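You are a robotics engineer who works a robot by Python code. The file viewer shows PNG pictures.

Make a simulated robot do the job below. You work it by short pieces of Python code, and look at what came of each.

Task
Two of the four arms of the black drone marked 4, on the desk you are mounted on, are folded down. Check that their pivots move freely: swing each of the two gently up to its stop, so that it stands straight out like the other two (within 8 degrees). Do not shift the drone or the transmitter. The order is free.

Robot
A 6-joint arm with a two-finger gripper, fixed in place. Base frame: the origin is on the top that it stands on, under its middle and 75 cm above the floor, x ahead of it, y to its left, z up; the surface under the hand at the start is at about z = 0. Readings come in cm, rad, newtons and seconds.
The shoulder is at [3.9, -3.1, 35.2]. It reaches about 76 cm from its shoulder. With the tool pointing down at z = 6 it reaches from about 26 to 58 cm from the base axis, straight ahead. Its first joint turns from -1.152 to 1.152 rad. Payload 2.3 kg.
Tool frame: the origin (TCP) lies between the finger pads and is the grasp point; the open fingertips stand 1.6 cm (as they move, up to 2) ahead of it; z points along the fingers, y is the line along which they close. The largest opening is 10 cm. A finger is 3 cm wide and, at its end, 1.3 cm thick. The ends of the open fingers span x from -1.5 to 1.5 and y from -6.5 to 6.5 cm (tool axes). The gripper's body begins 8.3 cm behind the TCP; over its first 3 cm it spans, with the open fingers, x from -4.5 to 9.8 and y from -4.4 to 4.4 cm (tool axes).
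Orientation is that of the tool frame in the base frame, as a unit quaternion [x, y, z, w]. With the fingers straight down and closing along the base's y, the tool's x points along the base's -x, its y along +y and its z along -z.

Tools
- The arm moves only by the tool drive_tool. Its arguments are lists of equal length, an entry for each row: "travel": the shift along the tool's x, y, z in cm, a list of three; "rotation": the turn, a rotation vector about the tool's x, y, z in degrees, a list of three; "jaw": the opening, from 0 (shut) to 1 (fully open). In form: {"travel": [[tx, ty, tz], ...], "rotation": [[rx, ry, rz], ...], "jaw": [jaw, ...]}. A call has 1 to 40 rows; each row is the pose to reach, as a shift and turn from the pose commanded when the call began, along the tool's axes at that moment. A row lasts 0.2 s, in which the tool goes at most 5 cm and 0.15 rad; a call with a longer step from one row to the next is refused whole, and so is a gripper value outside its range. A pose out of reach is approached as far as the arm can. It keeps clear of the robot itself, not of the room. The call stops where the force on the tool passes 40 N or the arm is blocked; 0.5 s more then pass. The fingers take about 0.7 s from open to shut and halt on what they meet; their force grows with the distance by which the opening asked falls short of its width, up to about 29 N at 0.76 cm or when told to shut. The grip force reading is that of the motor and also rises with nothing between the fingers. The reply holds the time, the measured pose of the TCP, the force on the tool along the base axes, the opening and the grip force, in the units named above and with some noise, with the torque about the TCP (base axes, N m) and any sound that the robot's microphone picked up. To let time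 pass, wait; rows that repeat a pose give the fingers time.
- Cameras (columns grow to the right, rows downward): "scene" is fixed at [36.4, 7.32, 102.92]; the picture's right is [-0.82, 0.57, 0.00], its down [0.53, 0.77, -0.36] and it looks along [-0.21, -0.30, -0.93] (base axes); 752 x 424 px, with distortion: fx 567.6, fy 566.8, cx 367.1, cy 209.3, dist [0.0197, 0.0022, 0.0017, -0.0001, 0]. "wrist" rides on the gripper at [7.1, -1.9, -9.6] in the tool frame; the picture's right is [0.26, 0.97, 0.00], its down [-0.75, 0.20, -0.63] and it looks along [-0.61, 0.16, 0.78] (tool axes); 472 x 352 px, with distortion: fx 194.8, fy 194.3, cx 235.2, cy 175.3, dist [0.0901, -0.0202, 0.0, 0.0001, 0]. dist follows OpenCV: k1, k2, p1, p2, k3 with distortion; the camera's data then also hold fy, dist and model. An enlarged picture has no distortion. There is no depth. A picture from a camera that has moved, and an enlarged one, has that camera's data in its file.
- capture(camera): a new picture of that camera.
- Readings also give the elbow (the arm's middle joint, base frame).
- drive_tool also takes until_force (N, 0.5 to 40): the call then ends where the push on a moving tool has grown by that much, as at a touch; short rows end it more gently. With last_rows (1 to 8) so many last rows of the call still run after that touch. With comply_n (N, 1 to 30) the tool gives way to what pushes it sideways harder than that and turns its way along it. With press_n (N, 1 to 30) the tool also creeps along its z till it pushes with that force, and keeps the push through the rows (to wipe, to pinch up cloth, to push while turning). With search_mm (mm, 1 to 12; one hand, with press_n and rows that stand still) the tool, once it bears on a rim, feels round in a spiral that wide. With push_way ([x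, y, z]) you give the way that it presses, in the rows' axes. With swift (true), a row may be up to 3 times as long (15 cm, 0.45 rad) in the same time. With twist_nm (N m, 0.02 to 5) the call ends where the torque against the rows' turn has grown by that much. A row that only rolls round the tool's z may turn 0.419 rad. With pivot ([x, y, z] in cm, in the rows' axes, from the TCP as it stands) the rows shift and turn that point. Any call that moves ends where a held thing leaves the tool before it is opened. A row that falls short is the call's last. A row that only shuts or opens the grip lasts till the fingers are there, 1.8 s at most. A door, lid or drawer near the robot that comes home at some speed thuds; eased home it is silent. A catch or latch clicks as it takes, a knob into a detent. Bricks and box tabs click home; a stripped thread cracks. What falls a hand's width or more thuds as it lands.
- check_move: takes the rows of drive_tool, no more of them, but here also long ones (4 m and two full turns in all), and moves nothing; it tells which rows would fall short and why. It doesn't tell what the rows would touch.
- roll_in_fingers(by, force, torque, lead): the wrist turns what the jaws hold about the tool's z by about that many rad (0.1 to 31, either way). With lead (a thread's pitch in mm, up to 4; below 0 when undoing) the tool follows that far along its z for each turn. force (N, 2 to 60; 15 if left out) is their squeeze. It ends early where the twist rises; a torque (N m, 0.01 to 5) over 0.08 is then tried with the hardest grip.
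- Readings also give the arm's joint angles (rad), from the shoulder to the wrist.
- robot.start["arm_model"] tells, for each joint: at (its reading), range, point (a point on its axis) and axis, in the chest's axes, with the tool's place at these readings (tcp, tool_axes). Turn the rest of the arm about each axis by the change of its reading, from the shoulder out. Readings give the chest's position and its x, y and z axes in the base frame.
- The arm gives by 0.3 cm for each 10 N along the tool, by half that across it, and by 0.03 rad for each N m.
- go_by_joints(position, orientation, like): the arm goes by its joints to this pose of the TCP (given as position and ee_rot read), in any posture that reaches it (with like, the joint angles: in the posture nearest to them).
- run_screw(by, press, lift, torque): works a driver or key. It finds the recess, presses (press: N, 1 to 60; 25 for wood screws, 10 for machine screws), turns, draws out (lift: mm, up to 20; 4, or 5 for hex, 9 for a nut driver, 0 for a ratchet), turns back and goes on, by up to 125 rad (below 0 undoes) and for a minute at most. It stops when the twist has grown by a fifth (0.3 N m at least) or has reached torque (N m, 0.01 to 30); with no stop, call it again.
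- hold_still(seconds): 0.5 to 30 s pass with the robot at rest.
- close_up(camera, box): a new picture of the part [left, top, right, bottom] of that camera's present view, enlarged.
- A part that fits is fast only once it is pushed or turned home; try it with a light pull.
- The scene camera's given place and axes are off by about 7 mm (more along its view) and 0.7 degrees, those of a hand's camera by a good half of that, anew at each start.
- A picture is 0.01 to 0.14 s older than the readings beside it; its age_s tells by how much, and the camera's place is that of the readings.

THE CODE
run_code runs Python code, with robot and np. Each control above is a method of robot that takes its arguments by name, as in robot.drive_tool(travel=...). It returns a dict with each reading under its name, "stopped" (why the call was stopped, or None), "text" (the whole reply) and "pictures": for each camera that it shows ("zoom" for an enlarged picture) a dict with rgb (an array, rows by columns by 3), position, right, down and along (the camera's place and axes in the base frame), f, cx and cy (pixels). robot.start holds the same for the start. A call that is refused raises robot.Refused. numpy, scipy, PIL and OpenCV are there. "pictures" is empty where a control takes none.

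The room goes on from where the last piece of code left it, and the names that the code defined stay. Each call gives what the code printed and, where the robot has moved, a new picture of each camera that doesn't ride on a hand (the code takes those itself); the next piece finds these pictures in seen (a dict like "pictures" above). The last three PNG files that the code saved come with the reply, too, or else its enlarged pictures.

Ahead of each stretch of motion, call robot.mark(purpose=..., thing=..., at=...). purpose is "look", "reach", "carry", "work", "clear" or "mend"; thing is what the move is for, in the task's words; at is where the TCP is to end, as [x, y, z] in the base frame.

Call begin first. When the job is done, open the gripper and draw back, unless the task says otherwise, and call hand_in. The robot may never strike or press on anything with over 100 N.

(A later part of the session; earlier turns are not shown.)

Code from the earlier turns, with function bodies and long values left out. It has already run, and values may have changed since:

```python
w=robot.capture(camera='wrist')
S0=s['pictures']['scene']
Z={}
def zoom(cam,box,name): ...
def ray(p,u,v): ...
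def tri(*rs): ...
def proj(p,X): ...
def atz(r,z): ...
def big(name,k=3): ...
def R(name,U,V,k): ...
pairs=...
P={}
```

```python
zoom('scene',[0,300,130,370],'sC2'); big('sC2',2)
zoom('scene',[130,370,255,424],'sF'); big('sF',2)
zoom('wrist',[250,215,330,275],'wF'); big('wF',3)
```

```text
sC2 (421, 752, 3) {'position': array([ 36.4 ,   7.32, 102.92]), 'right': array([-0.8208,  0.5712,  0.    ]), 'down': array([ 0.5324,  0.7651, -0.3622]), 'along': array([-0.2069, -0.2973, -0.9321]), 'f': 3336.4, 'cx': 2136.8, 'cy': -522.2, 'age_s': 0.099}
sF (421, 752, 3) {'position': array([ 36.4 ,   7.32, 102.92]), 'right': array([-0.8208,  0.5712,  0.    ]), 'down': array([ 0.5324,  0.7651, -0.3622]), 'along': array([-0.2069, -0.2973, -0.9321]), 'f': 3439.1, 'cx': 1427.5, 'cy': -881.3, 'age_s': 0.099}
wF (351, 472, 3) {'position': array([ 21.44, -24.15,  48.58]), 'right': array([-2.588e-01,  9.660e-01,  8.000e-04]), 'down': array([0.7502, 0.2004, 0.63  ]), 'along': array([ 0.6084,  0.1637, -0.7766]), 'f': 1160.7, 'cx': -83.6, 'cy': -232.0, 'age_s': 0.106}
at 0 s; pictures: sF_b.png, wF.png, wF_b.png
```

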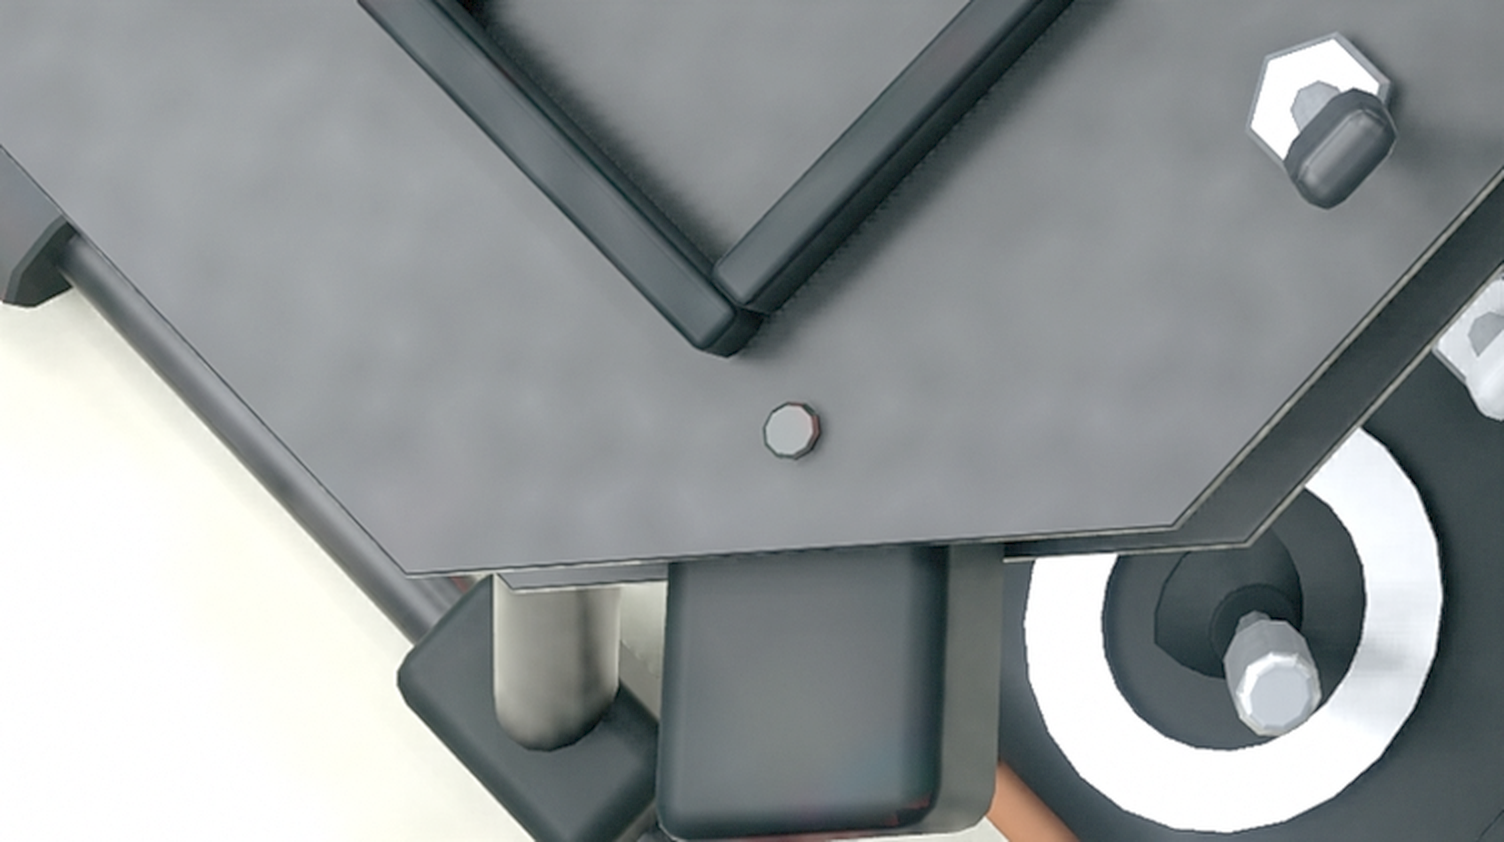

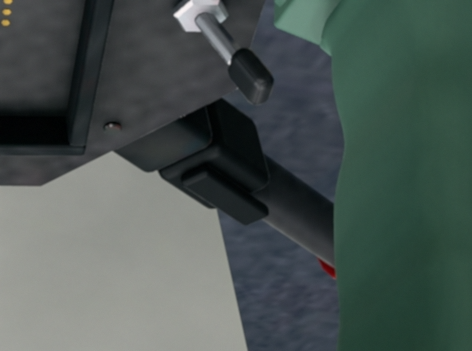

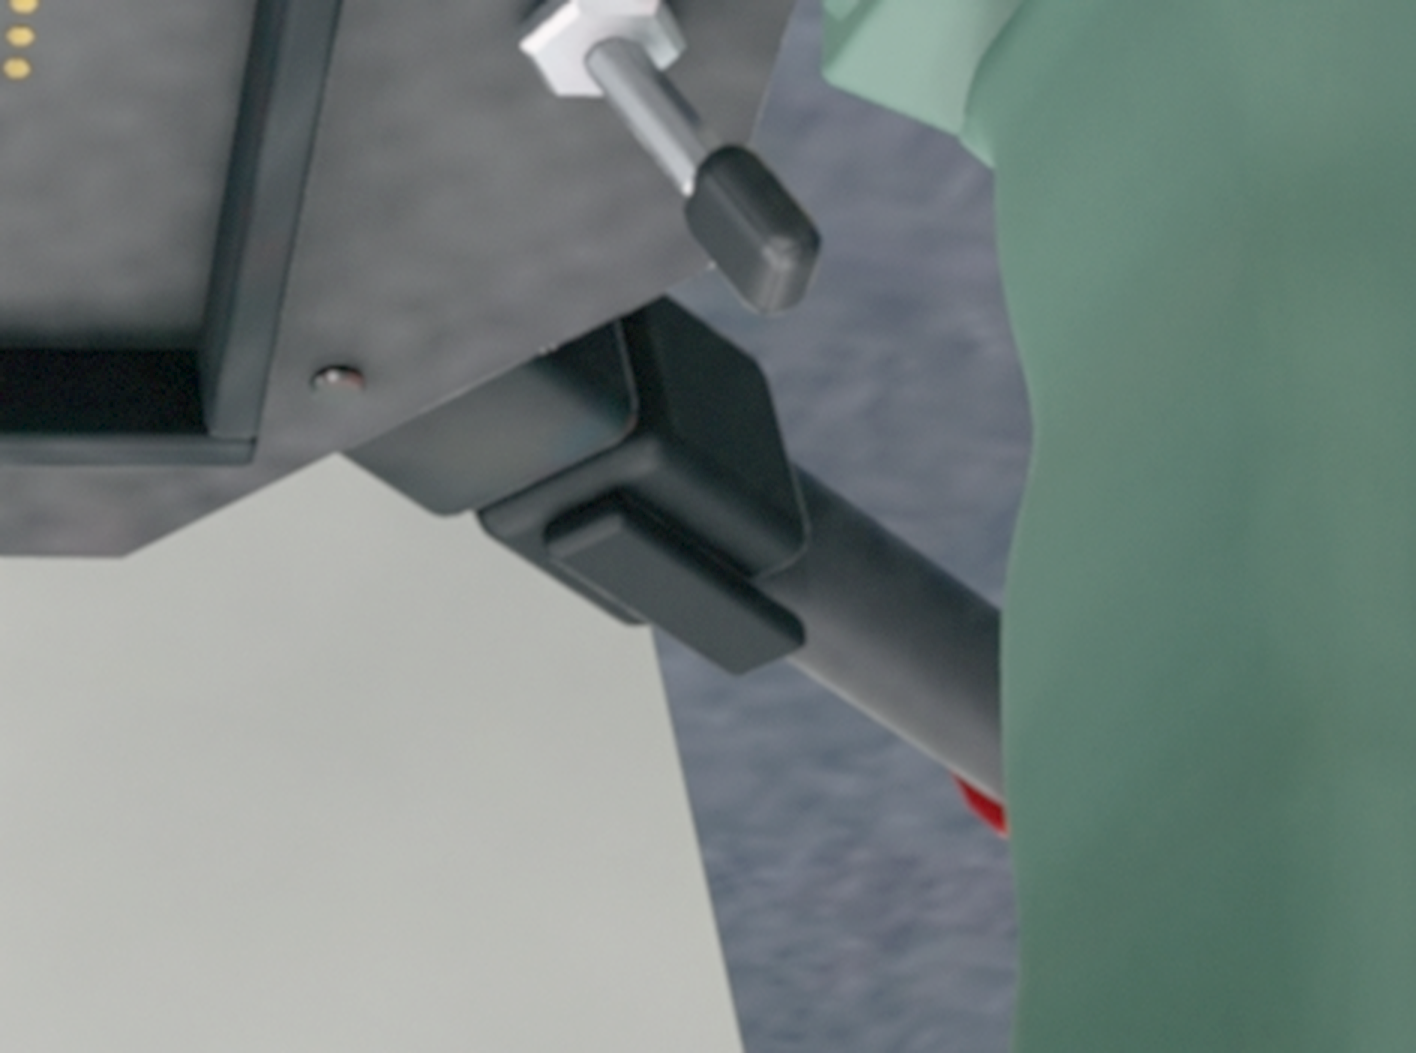

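View /workdir/runs/start0/sC2_b.png

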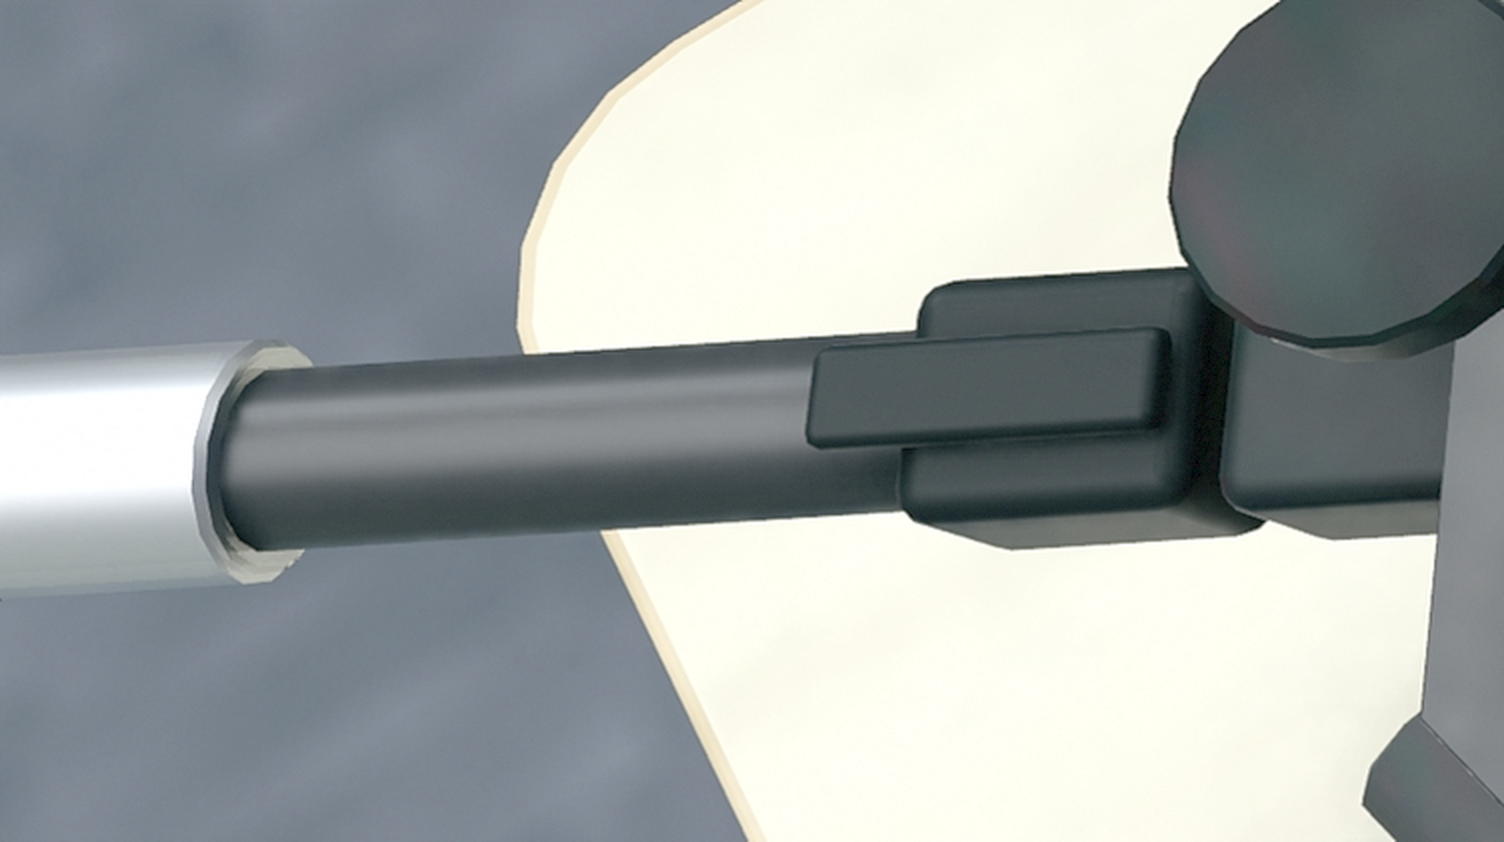

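```python
from scipy.optimize import least_squares
from scipy.spatial.transform import Rotation as Rot
ARM={'A':0,'B':90,'C':180,'D':270}
# per picture: camera id, scale, tool pose
META={}
T0=(np.array(w['position']),Rot.from_quat(w['ee_rot']).as_matrix())
for n in Z: META[n]=('s',2,None) if n[0]=='s' else ('w',3,T0)
par0=dict(cx=47.3,cy=-16.55,yaw=148.6,zp=26.2,Ro=10.6,rp=13.,zpv=23.5,za=23.5,thA=53,thB=53,thC=0,thD=0,rt=1.1,s0=25.,
 l1=18.,l0=14.,zl=26.,rm=31.,zt=28.,zb=27.,
 sx=0,sy=0,sz=0,sa=0,sb=0,sc=0,wx=0,wy=0,wz=0,wa=0,wb=0,wc=0)
def camc(n,p):
    c=dict(Z[n]);k,sc,T=META[n]
    M=np.c_[c['right'],c['down'],c['along']]
    d=np.array([p[k+'x'],p[k+'y'],p[k+'z']]);r=np.radians([p[k+'a'],p[k+'b'],p[k+'c']])
    c['position']=np.array(c['position'])+M@d
    M=M@Rot.from_rotvec(r).as_matrix()
    c['right'],c['down'],c['along']=M.T
    return c
def RR(n,U,V,p,cache):
    if n not in cache: cache[n]=camc(n,p)
    k=META[n][1]; return ray(cache[n],(U+.5)/k-.5,(V+.5)/k-.5)
def frame(a,p):
    y=np.radians(p['yaw']+ARM[a]); er=np.array([np.cos(y),np.sin(y),0]); ez=np.array([0,0,1.]); et=np.cross(ez,er)
    return np.array([p['cx'],p['cy'],0]),er,et,ez
def armpt(a,p,r,z,t=0,th=None):
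    C,er,et,ez=frame(a.rstrip('0123456789'),p); th=np.radians(p['th'+a] if th is None else th)
    u=er*np.cos(th)-ez*np.sin(th); n=er*np.sin(th)+ez*np.cos(th)
    return C+er*p['rp']+ez*p['zpv']+u*(r-p['rp'])+n*(z-p['zpv'])+et*t
def corner(i,p):
    y=np.radians(p['yaw']+22.5+45*(2-i)); return np.array([p['cx']+p['Ro']*np.cos(y),p['cy']+p['Ro']*np.sin(y),p['zp']])
OB=[]
for i,n,U,V in [(1,'sD',913,43),(2,'sD',1120,235),(0,'sD',617,60),(3,'sD',1119,541),(5,'sF',407,574),(4,'sF',1173,526),(6,'sC2',1421,713),
   (1,'sB',851,698),(0,'sB',367,727),(2,'sA',84,101),(3,'sA',84,696),
   (1,'wC2',433,197),(2,'wC2',975,206),(0,'wC2',111,463),(5,'wC2',868,919),(6,'wC2',487,917),(7,'wC2',181,756),(5,'wF',125,556),(7,'wE',779,252),(6,'wE',1349,551)]:
    OB.append(('corner',i,n,U,V,0.04))
for a,n,pts in [('A','sA',[(690,369),(860,397),(580,502),(850,539)]),('A','wA2',[(548,790),(666,507),(690,762),(782,535)]),
   ('B','sB',[(692,360),(718,316),(757,462),(800,396)]),('B','wB2',[(660,566),(693,638),(706,405),(812,660)]),
   ('C','sC2',[(320,367),(560,352),(900,332),(320,547),(640,527),(890,512)]),('C','wE',[(400,612),(670,443),(480,758),(655,643)]),
   ('D','wF',[(797,465),(998,610),(792,662),(950,770)])]:
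    for U,V in pts: OB.append(('tube',a,n,U,V,0.03))
for a,n,pts in [('A','sA',[(915,415),(933,455),(930,495),(912,525)]),('B','sB',[(745,291),(775,286),(805,297),(822,325)]),
   ('A','wA2',[(695,462),(725,455),(760,462),(788,485)]),('B','wB2',[(615,378),(650,366),(685,372)]),
   ('C','sC2',[(235,400),(221,450),(220,490),(232,528)]),('C','wE',[(328,700),(332,745),(360,785)])]:
    for U,V in pts: OB.append(('ring',a,n,U,V,0.08))
for a,n,U,V in [('C','sC2',812,398),('A','sA',648,406),('B','sB',679,367),('B','wB2',689,660),('C','wE',686,646),('D','wF',770,657),('A','wA2',697,786)]:
    OB.append(('pt',(a,'l1','zl'),n,U,V,0.06))
for a,n,U,V in [('C','sC2',1155,378),('A','sA',450,377),('B','sB',632,438),('B','wB2',752,819),('C','wE',886,521),('D','wF',586,534)]:
    OB.append(('pt',(a,'l0','zl'),n,U,V,0.08))
for k in ['Atip','Btip']:
    for n,U,V,_ in pairs[k]: OB.append(('pt',(k[0],'rm','zt'),n,U,V,0.05))
for k in ['Abase','Bbase']:
    for n,U,V,_ in pairs[k]: OB.append(('pt',(k[0],'rm','zb'),n,U,V,0.08))
FREE={k:[x[:3] for x in pairs[k]] for k in ['bind','screw1','screw2','screw3','pin1','pin4','label','redtop','txbind','Awhite','Bwhite']}
def pd(X,r):
    o,d=r; e1=np.cross(d,[0.3,0.5,0.1]);e1/=np.linalg.norm(e1);e2=np.cross(d,e1); return [(X-o)@e1,(X-o)@e2]
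def resid(p,lab=False):
    out=[];L=[];ca={}
    for ob in OB:
        ty,a,n,U,V,sg=ob; r=RR(n,U,V,p,ca);o,d=r
        if ty=='corner': e=pd(corner(a,p),r)
        elif ty=='pt': e=pd(armpt(a[0],p,p[a[1]],p[a[2]]),r)
        else:
            X=armpt(a,p,p['s0'],p['za']);u=armpt(a,p,p['s0']+1,p['za'])-X
            if ty=='tube':
                m=np.cross(u,d);m/=np.linalg.norm(m); e=[abs((X-o)@m)-p['rt']]
            else:
                Y=o+d*((X-o)@u)/(d@u); e=[(np.linalg.norm(Y-X)-p['rt'])*abs(d@u)]
        out+=[x/sg for x in e];L+=[ob]*len(e)
    for k,obs in FREE.items():
        rs=[RR(n,U,V,p,ca) for n,U,V in obs];X,_=tri(*rs)
        for r in rs: out+=[x/0.04 for x in pd(X,r)];L+=[k]*2
    pri=dict(sx=.4,sy=.4,sz=.7,sa=.4,sb=.4,sc=.4,wx=.23,wy=.23,wz=.35,wa=.25,wb=.25,wc=.25,thC=2,thD=2)
    for k,sg in pri.items(): out.append(p[k]/sg);L.append(k)
    return (np.array(out),L) if lab else np.array(out)
def fit(p0):
    ks=list(p0); f=lambda x:resid(dict(zip(ks,x)))
    r=least_squares(f,[p0[k] for k in ks],loss='soft_l1',x_scale='jac')
    cov=np.linalg.pinv(r.jac.T@r.jac); p=dict(zip(ks,r.x))
    print('cost',r.cost,len(r.fun)); print('; '.join(f'{k} {p[k]:.2f}±{np.sqrt(cov[i,i]):.2f}' for i,k in enumerate(ks)))
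    e,L=resid(p,True)
    for x,l in zip(e,L):
        if abs(x)>2.2: print(round(x,1),l)
    return p
par=fit(par0)
```

```text
Traceback (most recent call last):
  File "code9", line 6, in <module>
    T0=(np.array(w['position']),Rot.from_quat(w['ee_rot']).as_matrix())
                 ~^^^^^^^^^^^^
KeyError: 'position'
at 0 s; pictures: none, as the robot has not moved
```

```python
src=r'''
from scipy.optimize import least_squares
from scipy.spatial.transform import Rotation as Rot
ARM={'A':0,'B':90,'C':180,'D':270}
def camc(n,p):
    c=dict(Z[n]);k,sc=META[n][:2]
    M=np.c_[c['right'],c['down'],c['along']]
    d=np.array([p[k+'x'],p[k+'y'],p[k+'z']]);r=np.radians([p[k+'a'],p[k+'b'],p[k+'c']])
    c['position']=np.array(c['position'])+M@d
    M=M@Rot.from_rotvec(r).as_matrix()
    c['right'],c['down'],c['along']=M.T
    return c
def RR(n,U,V,p,cache):
    if n not in cache: cache[n]=camc(n,p)
    k=META[n][1]; return ray(cache[n],(U+.5)/k-.5,(V+.5)/k-.5)
def frame(a,p):
    y=np.radians(p['yaw']+ARM[a]); er=np.array([np.cos(y),np.sin(y),0]); ez=np.array([0,0,1.]); et=np.array([-er[1],er[0],0])
    return np.array([p['cx'],p['cy'],0]),er,et,ez
def armpt(a,p,r,z,t=0,th=None):
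    C,er,et,ez=frame(a[0],p); th=np.radians(p['th'+a] if th is None else th)
    u=er*np.cos(th)-ez*np.sin(th); n=er*np.sin(th)+ez*np.cos(th)
    return C+er*p['rp']+ez*p['zpv']+u*(r-p['rp'])+n*(z-p['zpv'])+et*t
def corner(i,p):
    y=np.radians(p['yaw']+22.5+45*(2-i)); return np.array([p['cx']+p['Ro']*np.cos(y),p['cy']+p['Ro']*np.sin(y),p['zp']])
def pd(X,r):
    o,d=r; e1=np.cross(d,[0.3,0.5,0.1]);e1/=np.linalg.norm(e1);e2=np.cross(d,e1); return [(X-o)@e1,(X-o)@e2]
def resid(p,lab=False):
    out=[];L=[];ca={}
    for ob in OB:
        ty,a,n,U,V,sg=ob; r=RR(n,U,V,p,ca);o,d=r
        if ty=='corner': e=pd(corner(a,p),r)
        elif ty=='pt': e=pd(armpt(a[0],p,p[a[1]],p[a[2]]),r)
        else:
            X=armpt(a,p,p['s0'],p['za']);u=armpt(a,p,p['s0']+1,p['za'])-X
            if ty=='tube':
                m=np.cross(u,d);m/=np.linalg.norm(m); e=[abs((X-o)@m)-p['rt']]
            else:
                Y=o+d*((X-o)@u)/(d@u); e=[(np.linalg.norm(Y-X)-p['rt'])*abs(d@u)]
        out+=[x/sg for x in e];L+=[ob]*len(e)
    for k,obs in FREE.items():
        rs=[RR(n,U,V,p,ca) for n,U,V in obs];X,_=tri(*rs)
        for r in rs: out+=[x/0.04 for x in pd(X,r)];L+=[k]*2
    for k,sg in PRI.items(): out.append(p[k]/sg);L.append(k)
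    return (np.array(out),L) if lab else np.array(out)
def fit(p0):
    ks=list(p0); f=lambda x:resid(dict(zip(ks,x)))
    r=least_squares(f,[p0[k] for k in ks],loss='soft_l1',x_scale='jac',max_nfev=40)
    cov=np.linalg.pinv(r.jac.T@r.jac); p=dict(zip(ks,r.x))
    print('cost',r.cost,len(r.fun)); print('; '.join(f'{k} {p[k]:.2f}±{np.sqrt(cov[i,i]):.2f}' for i,k in enumerate(ks)))
    e,L=resid(p,True)
    for x,l in zip(e,L):
        if abs(x)>2.2: print(round(x,1),l)
    return p
'''
exec(src)
PRI=dict(sx=.4,sy=.4,sz=.7,sa=.4,sb=.4,sc=.4,wx=.23,wy=.23,wz=.35,wa=.25,wb=.25,wc=.25,thC=2,thD=2)
META={n:(('s',2) if n[0]=='s' else ('w',3)) for n in Z}
par0=dict(cx=47.3,cy=-16.55,yaw=148.6,zp=26.2,Ro=10.6,rp=13.,zpv=23.5,za=23.5,thA=53,thB=53,thC=0,thD=0,rt=1.1,s0=25.,
 l1=18.,l0=14.,zl=26.,rm=31.,zt=28.,zb=27.,
 sx=0,sy=0,sz=0,sa=0,sb=0,sc=0,wx=0,wy=0,wz=0,wa=0,wb=0,wc=0)
OB=[]
for i,n,U,V in [(1,'sD',913,43),(2,'sD',1120,235),(0,'sD',617,60),(3,'sD',1119,541),(5,'sF',407,574),(4,'sF',1173,526),(6,'sC2',1421,713),
   (1,'sB',851,698),(0,'sB',367,727),(2,'sA',84,101),(3,'sA',84,696),
   (1,'wC2',433,197),(2,'wC2',975,206),(0,'wC2',111,463),(5,'wC2',868,919),(6,'wC2',487,917),(7,'wC2',181,756),(5,'wF',125,556),(7,'wE',779,252),(6,'wE',1349,551)]:
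    OB.append(('corner',i,n,U,V,0.04))
for a,n,pts in [('A','sA',[(690,369),(860,397),(580,502),(850,539)]),('A','wA2',[(548,790),(666,507),(690,762),(782,535)]),
   ('B','sB',[(692,360),(718,316),(757,462),(800,396)]),('B','wB2',[(660,566),(693,638),(706,405),(812,660)]),
   ('C','sC2',[(320,367),(560,352),(900,332),(320,547),(640,527),(890,512)]),('C','wE',[(400,612),(670,443),(480,758),(655,643)]),
   ('D','wF',[(797,465),(998,610),(792,662),(950,770)])]:
    for U,V in pts: OB.append(('tube',a,n,U,V,0.03))
for a,n,pts in [('A','sA',[(915,415),(933,455),(930,495),(912,525)]),('B','sB',[(745,291),(775,286),(805,297),(822,325)]),
   ('A','wA2',[(695,462),(725,455),(760,462),(788,485)]),('B','wB2',[(615,378),(650,366),(685,372)]),
   ('C','sC2',[(235,400),(221,450),(220,490),(232,528)]),('C','wE',[(328,700),(332,745),(360,785)])]:
    for U,V in pts: OB.append(('ring',a,n,U,V,0.08))
for a,n,U,V in [('C','sC2',812,398),('A','sA',648,406),('B','sB',679,367),('B','wB2',689,660),('C','wE',686,646),('D','wF',770,657),('A','wA2',697,786)]:
    OB.append(('pt',(a,'l1','zl'),n,U,V,0.06))
for a,n,U,V in [('C','sC2',1155,378),('A','sA',450,377),('B','sB',632,438),('B','wB2',752,819),('C','wE',886,521),('D','wF',586,534)]:
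    OB.append(('pt',(a,'l0','zl'),n,U,V,0.08))
for k in ['Atip','Btip']:
    for n,U,V,_ in pairs[k]: OB.append(('pt',(k[0],'rm','zt'),n,U,V,0.05))
for k in ['Abase','Bbase']:
    for n,U,V,_ in pairs[k]: OB.append(('pt',(k[0],'rm','zb'),n,U,V,0.08))
FREE={k:[x[:3] for x in pairs[k]] for k in ['bind','screw1','screw2','screw3','pin1','pin4','label','redtop','txbind','Awhite','Bwhite']}
par=fit(par0)
```

```text
cost 22.160804433148527 192
cx 47.22±0.40; cy -16.71±0.25; yaw 148.91±0.25; zp 26.63±0.45; Ro 10.48±0.12; rp 13.67±0.18; zpv 24.80±0.47; za 24.83±0.48; thA 51.05±0.36; thB 50.87±0.37; thC 0.98±0.48; thD 0.25±0.48; rt 1.03±0.01; s0 24.10±0.29; l1 16.93±0.21; l0 13.09±0.17; zl 26.55±0.46; rm 29.99±0.36; zt 28.96±0.44; zb 28.12±0.45; sx -0.05±0.26; sy -0.32±0.34; sz 0.12±0.69; sa 0.09±0.13; sb -0.22±0.14; sc -0.25±0.23; wx 0.07±0.22; wy 0.03±0.23; wz 0.11±0.33; wa -0.23±0.11; wb 0.01±0.17; wc 0.17±0.20
at 0 s; pictures: none, as the robot has not moved
```

```python
am=robot.start['arm_model'];CH=np.array([-0.01,-0.04,35.18])
def fk(q):
    Rm=np.eye(3);t=np.zeros(3);pts=[]
    for i in range(7):
        a=np.array(am['axis'][i]);p=np.array(am['point'][i]);pts.append(Rm@p+t+CH)
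        if np.linalg.norm(a)<.5: continue
        Ri=Rot.from_rotvec(a/np.linalg.norm(a)*(q[i]-am['at'][i])).as_matrix()
        t=t+Rm@(p-Ri@p);Rm=Rm@Ri
    return Rm@np.array(am['tcp'])+t+CH,Rm@np.array(am['tool_axes']).T,np.array(pts)
def ik(X,M,q0=None):
    q0=np.array(am['at'] if q0 is None else q0)
    def f(q):
        x,m,_=fk(q);return np.r_[x-X,20*Rot.from_matrix(m@M.T).as_rotvec(),q[2]]
    return least_squares(f,q0).x
def grip_pose(a,th,L,lean,roll=0,p=None,back=0):
    p=p or par
    C,er,et,ez=frame(a,p);t=np.radians(th)
    u=er*np.cos(t)-ez*np.sin(t);n=er*np.sin(t)+ez*np.cos(t)
    n=Rot.from_rotvec(u*np.radians(roll)).apply(n)
    l=np.radians(lean); zt=-(n*np.cos(l)-u*np.sin(l)); xt=u*np.cos(l)+n*np.sin(l)
    M=np.c_[xt,np.cross(zt,xt),zt]
    return armpt(a,p,p['rp']+L,p['za'],th=th)-back*zt,M
CUR=[np.array(robot.start['position']),Rot.from_quat(robot.start['ee_rot']).as_matrix()]
def rows(poses,jaws,cur=None):
    X0,M0=cur or CUR
    return dict(travel=[(M0.T@(X-X0)).tolist() for X,M in poses],rotation=[np.degrees(Rot.from_matrix(M0.T@M).as_rotvec()).tolist() for X,M in poses],jaw=[float(j) for j in jaws])
def segd(P,a,b):
    t=np.clip((P-a)@(b-a)/((b-a)@(b-a)),0,1);return np.linalg.norm(P-a-t[:,None]*(b-a),axis=1).min()
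mon=np.c_[np.linspace(-10,17,28),np.full(28,-24.5),np.full(28,40)]
for a in 'AB':
  for lean,roll in [(25,0),(30,0),(35,0),(40,0),(30,15),(30,-15)]:
    out=[]
    for th,back in [(51,7),(51,0),(25,0),(-2,0)]:
        X,M=grip_pose(a,th,7.8,lean,roll,back=back);q=ik(X,M);pt=fk(q)[2]
        out.append((q[[0,1,3,4,5,6]].round(2).tolist(),round(min(segd(mon,pt[1],pt[3]),segd(mon,pt[3],pt[5])),1)))
    ps=[grip_pose(a,th,7.8,lean,roll,back=b) for th,b in [(51,7),(51,0),(25,0),(-2,0)]]
    print(a,lean,roll,out[1],out[3][1]); print('   ',robot.check_move(**rows(ps,[.6]*4))['text'][:300])
zoom('scene',[400,0,752,200],'sN');big('sN',2)
```

```text
A 25 0 ([0.1, 0.38, 2.66, 0.56, -0.37, -0.12], np.float64(23.0)) 22.0
    would fall short: row 1, 2, 3 (row 1: joint 3 at its end (1 is at the shoulder); short by 3.9 cm and 0.122 rad; another posture of the arm reaches the last pose)
A 30 0 ([0.13, 0.36, 2.6, 0.77, -0.21, -0.36], np.float64(22.6)) 21.7
    would fall short: row 1, 2 (row 1: joint 3 at its end (1 is at the shoulder); short by 1.2 cm and 0.035 rad; another posture of the arm reaches the last pose)
A 35 0 ([0.15, 0.36, 2.53, 1.55, -0.11, -1.17], np.float64(22.3)) 21.3
    would fall short: row 3 (row 3: joint 3 at its end (1 is at the shoulder); short by 3.4 cm and 0.454 rad; another posture of the arm reaches the last pose)
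A 40 0 ([0.18, 0.37, 2.45, -0.46, 0.15, 0.81], np.float64(22.1)) 20.9
    every row is in reach
A 30 15 ([-0.03, 0.42, 2.49, 1.72, -0.38, -1.02], np.float64(24.7)) 22.7
    every row is in reach
A 30 -15 ([0.32, 0.37, 2.64, -0.52, -0.29, 0.58], np.float64(17.9)) 19.6
    would fall short: row 1, 2 (row 1: joint 3 at its end (1 is at the shoulder); short by 2.2 cm and 0.052 rad; another posture of the arm reaches the last pose)
B 25 0 ([0.89, 0.97, 1.23, 0.47, 1.16, -2.15], np.float64(8.3)) 16.0
    every row is in reach
B 30 0 ([0.86, 0.93, 1.26, 0.39, 1.1, -2.1], np.float64(9.3)) 16.3
    every row is in reach
B 35 0 ([0.83, 0.9, 1.3, 0.31, 1.04, -2.03], np.float64(10.2)) 16.6
    every row is in reach
B 40 0 ([0.79, 0.88, 1.33, 0.22, 0.99, -1.95], np.float64(11.0)) 16.8
    every row is in reach
B 30 15 ([0.88, 0.8, 1.57, 0.61, 0.76, -2.18], np.float64(10.0)) 17.3
    every row is in reach
B 30 -15 ([0.83, 1.12, 0.88, 0.26, 1.48, -2.1], np.float64(5.9)) 14.1
    every row is in reach
sN (421, 752, 3) {'position': array([ 36.4 ,   7.32, 102.92]), 'right': array([-0.8208,  0.5712,  0.    ]), 'down': array([ 0.5324,  0.7651, -0.3622]), 'along': array([-0.2069, -0.2973, -0.9321]), 'f': 1192.9, 'cx': -55.5, 'cy': 440.0, 'age_s': 0.099}
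at 0 s; pictures: scene, sN.png, sN_b.png
```

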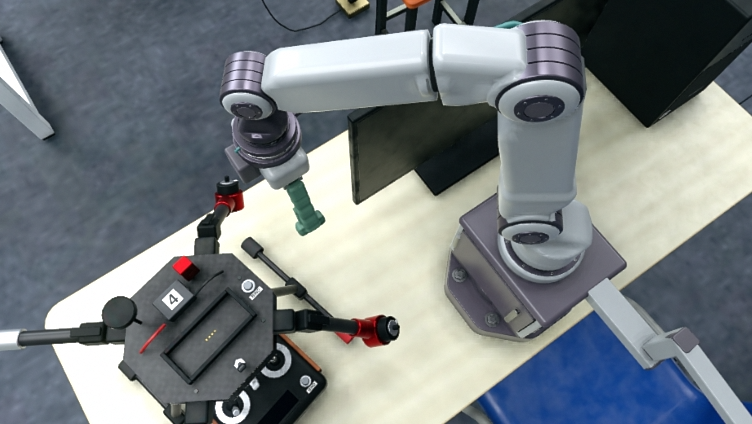

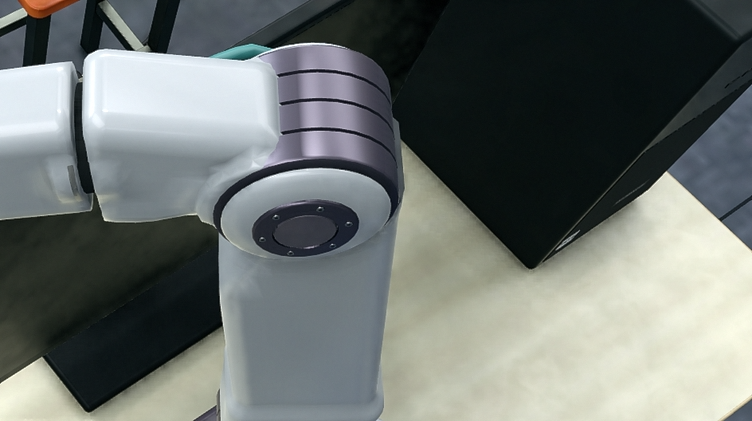

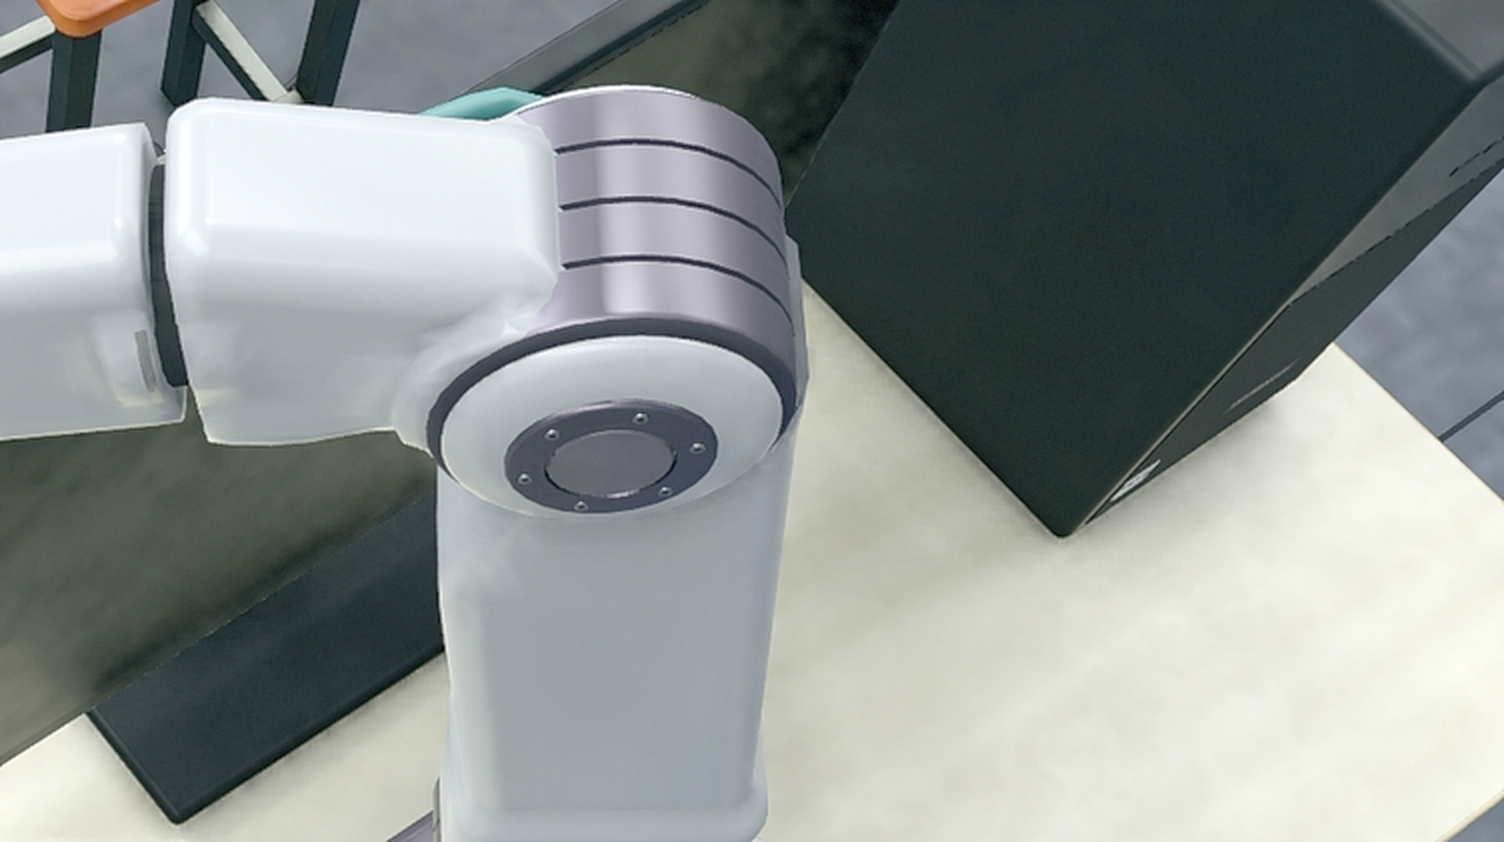

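```python
from scipy.spatial.transform import Slerp
def path(P0,P1,n,via=None,ease=True):
    s=np.linspace(0,1,n+1)[1:]
    if ease: s=0.5*s+0.5*(3*s**2-2*s**3)
    sl=Slerp([0,1],Rot.from_matrix([P0[1],P1[1]]))
    out=[]
    for t in s:
        X=(1-t)*P0[0]+t*P1[0] if via is None else (1-t)**2*P0[0]+2*t*(1-t)*np.array(via)+t*t*P1[0]
        out.append((X,sl(min(t,1)).as_matrix()))
    return out
for lean,roll in [(30,20),(33,20),(35,15),(30,25),(25,30)]:
    pre=grip_pose('A',51,7.7,lean,roll,back=6)
    ps=path(CUR,pre,10)+[grip_pose('A',th,7.7,lean,roll) for th in np.linspace(51,-3,10)]
    q=np.array(am['at']);Q=[]
    for X,M in ps: q=ik(X,M,q);Q.append(q[[0,1,3,4,5,6]])
    Q=np.array(Q)
    print(lean,roll,pre[0].round(1),robot.check_move(**rows(ps,[.6]*len(ps)))['text'][:200]);print(Q[[4,7,9,10,12,14,16,19]].round(2))
```

```text
30 20 [30.6 -4.6 24.2] every row is in reach
[[ 0.32  0.01  2.21 -0.23  0.78  0.21]
 [-0.01  0.12  2.39 -0.67  0.61  1.21]
 [-0.15  0.23  2.4  -0.84  0.62  1.65]
 [-0.06  0.45  2.44 -1.25  0.46  2.03]
 [-0.01  0.41  2.32 -0.64  0.56  1.32]
 [ 0.04  0.43  2.18 -0.32  0.78  0.93]
 [ 0.09  0.48  2.03 -0.17  1.03  0.71]
 [ 0.15  0.61  1.79 -0.06  1.41  0.51]]
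33 20 [30.8 -4.8 24.3] every row is in reach
[[ 0.33  0.03  2.18 -0.21  0.81  0.19]
 [ 0.02  0.14  2.35 -0.58  0.64  1.11]
 [-0.12  0.24  2.36 -0.73  0.63  1.51]
 [-0.04  0.44  2.4  -1.09  0.45  1.85]
 [ 0.01  0.42  2.28 -0.54  0.59  1.2 ]
 [ 0.06  0.45  2.14 -0.27  0.83  0.87]
 [ 0.11  0.51  1.99 -0.14  1.08  0.68]
 [ 0.16  0.64  1.75 -0.05  1.46  0.5 ]]
35 15 [30.7 -5.3 24.5] every row is in reach
[[ 0.36  0.03  2.16 -0.15  0.82  0.09]
 [ 0.08  0.11  2.35 -0.47  0.6   0.91]
 [-0.05  0.2   2.39 -0.64  0.56  1.33]
 [ 0.01  0.41  2.42 -1.06  0.36  1.72]
 [ 0.07  0.4   2.29 -0.42  0.54  1.01]
 [ 0.11  0.43  2.15 -0.18  0.8   0.71]
 [ 0.15  0.5   1.99 -0.07  1.07  0.55]
 [ 0.2   0.64  1.75  0.01  1.46  0.42]]
30 25 [31.  -4.3 24.1] every row is in reach
[[ 0.29  0.02  2.2  -0.28  0.79  0.31]
 [-0.05  0.17  2.35 -0.69  0.68  1.31]
 [-0.19  0.29  2.34 -0.81  0.71  1.7 ]
 [-0.09  0.48  2.39 -1.13  0.55  1.99]
 [-0.04  0.45  2.27 -0.65  0.65  1.4 ]
 [ 0.01  0.46  2.14 -0.37  0.85  1.03]
 [ 0.06  0.51  1.99 -0.22  1.08  0.8 ]
 [ 0.11  0.64  1.76 -0.11  1.45  0.59]]
25 30 [31.  -3.7 23.8] every row is in reach
[[ 0.24  0.01  2.24 -0.38  0.76  0.45]
 [-0.13  0.21  2.36 -0.83  0.73  1.55]
 [-0.27  0.36  2.33 -0.9   0.8   1.91]
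 [-0.16  0.53  2.38 -1.2   0.65  2.17]
 [-0.11  0.48  2.28 -0.79  0.71  1.63]
 [-0.06  0.48  2.16 -0.5   0.86  1.23]
 [-0.01  0.51  2.02 -0.32  1.07  0.96]
 [ 0.06  0.62  1.8  -0.19  1.41  0.69]]
at 0 s; pictures: scene
```

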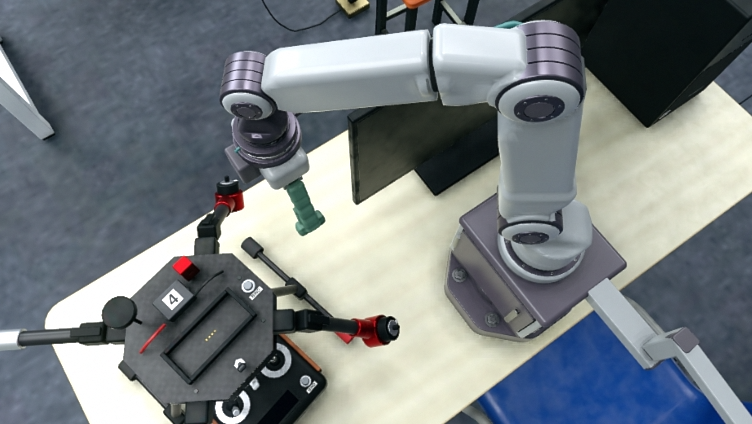

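```python
from scipy.spatial import cKDTree
def boxpts(x,y,z,s=.5):
    g=[np.linspace(a,b,max(2,int((b-a)/s)+1)) for a,b in (x,y,z)]
    G=np.stack(np.meshgrid(*g,indexing='ij'),-1); m=np.zeros(G.shape[:3],bool)
    m[[0,-1]]=1;m[:,[0,-1]]=1;m[:,:,[0,-1]]=1
    return G[m]
def drone_cloud(th,skip=None,p=None):
    p=p or par;pts=[];za=p['za'];rp=p['rp']
    ang=np.linspace(0,2*np.pi,20,endpoint=False)
    for a in 'ABCD':
        t=th.get(a,0);O=armpt(a,p,0,0,0,t);B=np.array([armpt(a,p,1,0,0,t),armpt(a,p,0,0,1,t),armpt(a,p,0,1,0,t)])-O
        L=[boxpts((rp-1.1,rp+2.4),(-1.5,1.5),(za-1.5,za+1.5)),boxpts((rp-.6,rp+3.3),(-.6,.6),(za+1.4,za+1.8))]
        if a!=skip: L.append(np.array([(r,1.03*np.cos(b),za+1.03*np.sin(b)) for r in np.arange(rp+2,p['s0'],.5) for b in ang]))
        L.append(np.array([(r,1.35*np.cos(b),za+1.35*np.sin(b)) for r in np.arange(p['s0'],p['rm']-2,.5) for b in ang]))
        L.append(np.array([(p['rm']+rr*np.cos(b),rr*np.sin(b),za+z) for z,rr in [(-2,2.3),(-1,2.3),(0,2.3),(1.4,2.3),(2.3,1.8),(3.2,1.8),(4.2,.3)] for b in ang]))
        pts.append(np.vstack(L)@B+O)
        C,er,et,ez=frame(a,p); pts.append(boxpts((9,12.6),(-1.4,1.4),(za-1.5,za+1.4))@np.array([er,et,ez])+C)
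    pts.append(np.array([(p['cx']+r*np.cos(b),p['cy']+r*np.sin(b),p['zp']+(1.5 if r<8.6 else 0)) for r in (6,8.5,10.5) for b in np.linspace(0,6.28,100)]))
    pts.append(boxpts((43.5,46.2),(-25,-22.2),(26.6,30.8)));pts.append(boxpts((45.5,48.5),(-10.5,-7),(26.6,30.5)))
    return np.vstack(pts)
BODY=np.vstack([boxpts((-4.6,9.8),(-4.4,4.4),(-11.3,-8.3)),boxpts((-5.2,9.8),(-5.2,5.2),(-16,-11.3))])
def fing(op):
    h=op/2;return np.vstack([boxpts((-1.5,1.5),(h,h+1.6),(-3,2)),boxpts((-1.5,1.5),(-h-1.6,-h),(-3,2)),boxpts((-1.7,1.7),(h,max(h+2.2,4.4)),(-8.3,-3)),boxpts((-1.7,1.7),(-max(h+2.2,4.4),-h),(-8.3,-3))])
def clear(ps,jaws,th,skip=None):
    T=cKDTree(drone_cloud(th,skip))
    return [(round(float(T.query(fing(j*10)@M.T+X)[0].min()),1),round(float(T.query(BODY@M.T+X)[0].min()),1)) for (X,M),j in zip(ps,jaws)]
GA=dict(L=7.7,lean=33,roll=20)
pre=grip_pose('A',51,**GA,back=5)
via=grip_pose('A',51,**GA,back=14)[0]
ps=path(CUR,pre,14,via);jw=np.linspace(1,.55,15)[1:]
print(pre[0],via);print(clear(ps,jw,dict(A=51,B=51)))
print(robot.check_move(**rows(ps,jw))['text'])
for th in (51,25,0,-3): print(th,clear([grip_pose('A',th,**GA)],[.21],dict(A=th,B=51),'A'))
```

```text
[30.93281189 -5.21140172 23.42776212] [30.18719104 -1.74717762 31.70080273]
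[(11.0, 19.0), (9.6, 18.5), (8.2, 17.6), (7.2, 16.7), (6.1, 15.8), (5.3, 14.7), (4.9, 13.6), (4.5, 12.6), (4.1, 11.5), (3.5, 10.5), (2.9, 9.6), (2.3, 8.6), (2.1, 7.8), (2.1, 7.1)]
every row is in reach
51 [(0.4, 2.5)]
25 [(0.4, 2.5)]
0 [(0.4, 2.5)]
-3 [(0.4, 2.5)]
at 0 s; pictures: scene
```

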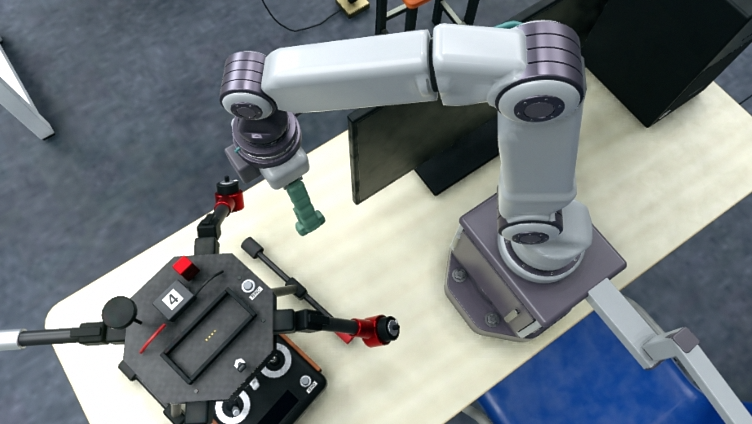

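```python
def go(ps,jw,**kw):
    global CUR
    r=robot.drive_tool(**rows(ps,jw),**kw)
    print(r['text'])
    meas=[np.array(r['position']),Rot.from_quat(r['ee_rot']).as_matrix()]
    CUR=list(ps[-1]) if r['stopped'] is None else meas
    print('err',(meas[0]-ps[-1][0]).round(2),np.degrees(Rot.from_matrix(meas[1]@ps[-1][1].T).as_rotvec()).round(2),'stopped:',r['stopped'])
    return r
robot.mark(purpose='reach',thing='near folded arm of the drone',at=grip_pose('A',51,**GA)[0].tolist())
r=go(ps,jw)
def wshot(name):
    z=robot.capture(camera='wrist')['pictures']['wrist'];Z[name]=z;META[name]=('w',3);big(name,3);return z
wshot('w1');print({k:v for k,v in Z['w1'].items() if k!='rgb'})
```

```text
time_s: 3.3
position: [30.95, -5.33, 23.35]
ee_rot: [0.372, 0.906, -0.166, 0.113]
wrist_force: [-0.5, 0.4, 0.2]
moment: [0.01, 0.0, -0.02]
opening: 5.53
gripper_force: 0.0
joint angles: [-0.099, 0.274, 0.0, 2.379, -0.784, 0.586, 1.562]
elbow: [15.63, 1.56, 63.2]
joints allow a turn about the tool's z of: [1.396, -4.538]
chest position: [-0.01, -0.04, 35.18]
chest axes: [[1.0, 0.0, 0.0], [0.0, 1.0, 0.0], [0.0, 0.0, 1.0]]
err [ 0.02 -0.12 -0.08] [-0.01  0.12  0.04] stopped: None
{'position': array([23.74,  1.64, 30.18]), 'right': array([ 0.5068,  0.8109, -0.2928]), 'down': array([ 0.6145, -0.1016,  0.7823]), 'along': array([ 0.6046, -0.5764, -0.5498]), 'f': 194.8, 'cx': 235.2, 'cy': 175.3, 'fy': 194.3, 'dist': array([ 0.0901, -0.0202,  0.    ,  0.0001,  0.    ]), 'model': 'radial', 'age_s': 0.114}
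at 3 s; pictures: scene, w1_b.png
```

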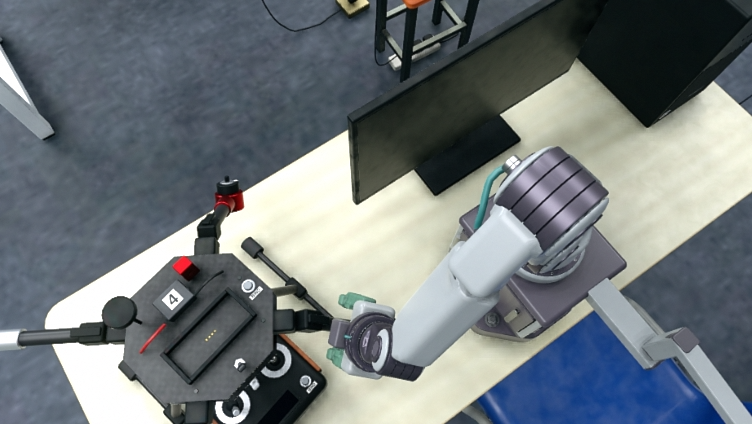

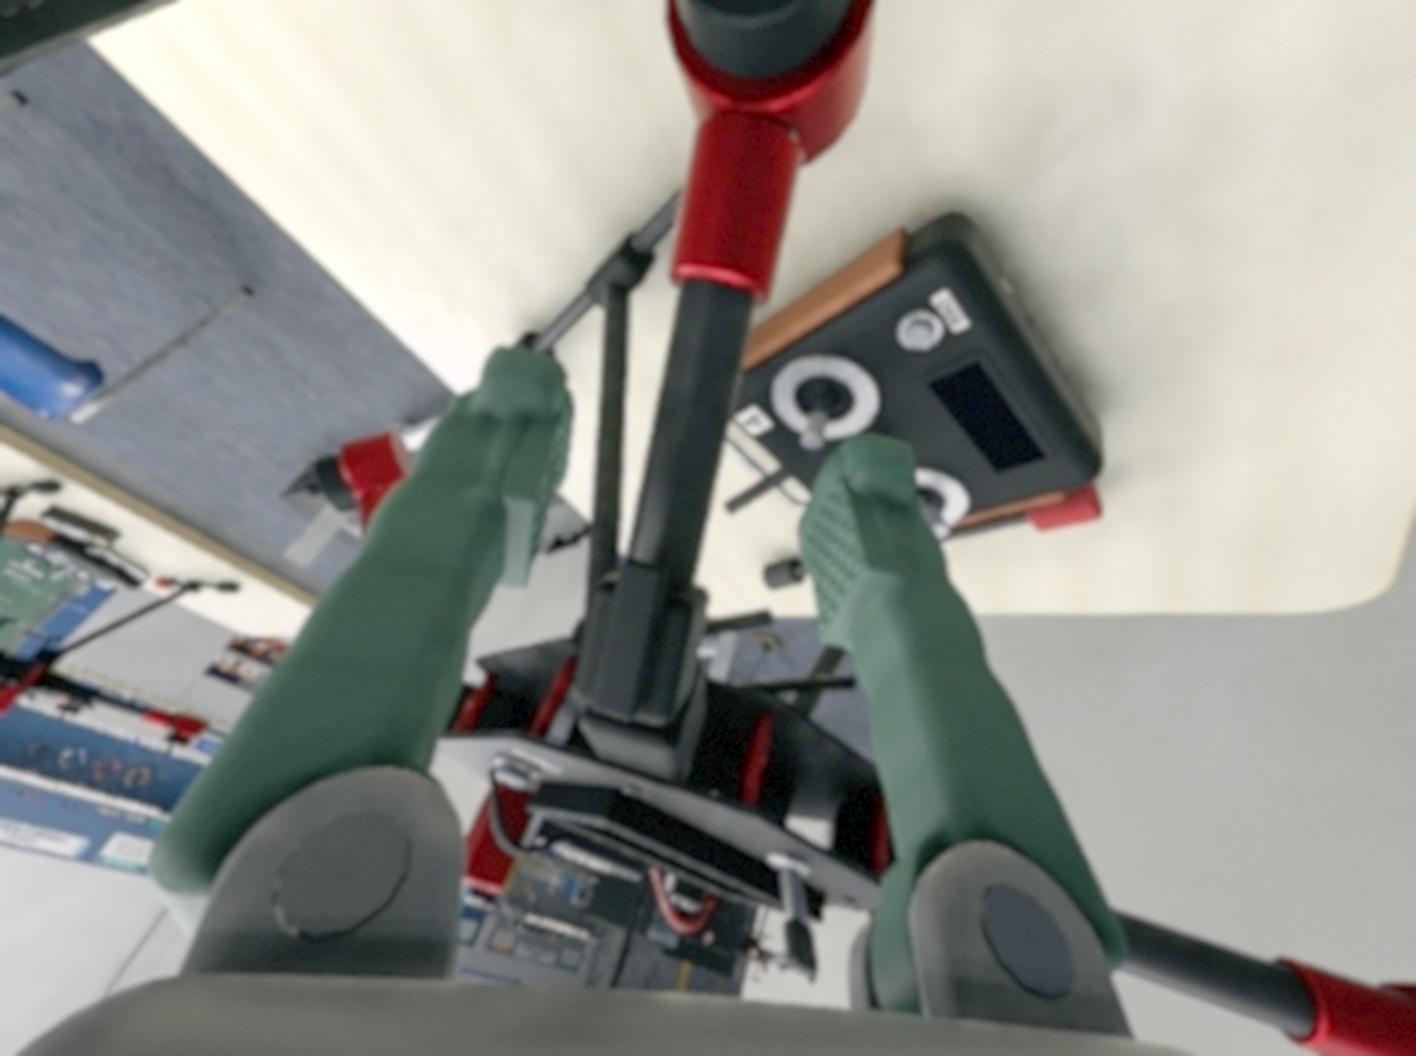

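```python
def wz(box,name):
    z=robot.close_up(camera='wrist',box=box)['pictures']['zoom'];Z[name]=z;META[name]=('w',3);big(name,3)
def sz(box,name):
    z=robot.close_up(camera='scene',box=box)['pictures']['zoom'];Z[name]=z;META[name]=('s',2);big(name,2)
wz([180,20,350,150],'w1a');wz([140,165,310,300],'w1b');wz([340,275,472,352],'w1c')
```

```text
at 3 s; pictures: w1a_b.png, w1b_b.png, w1c_b.png
```

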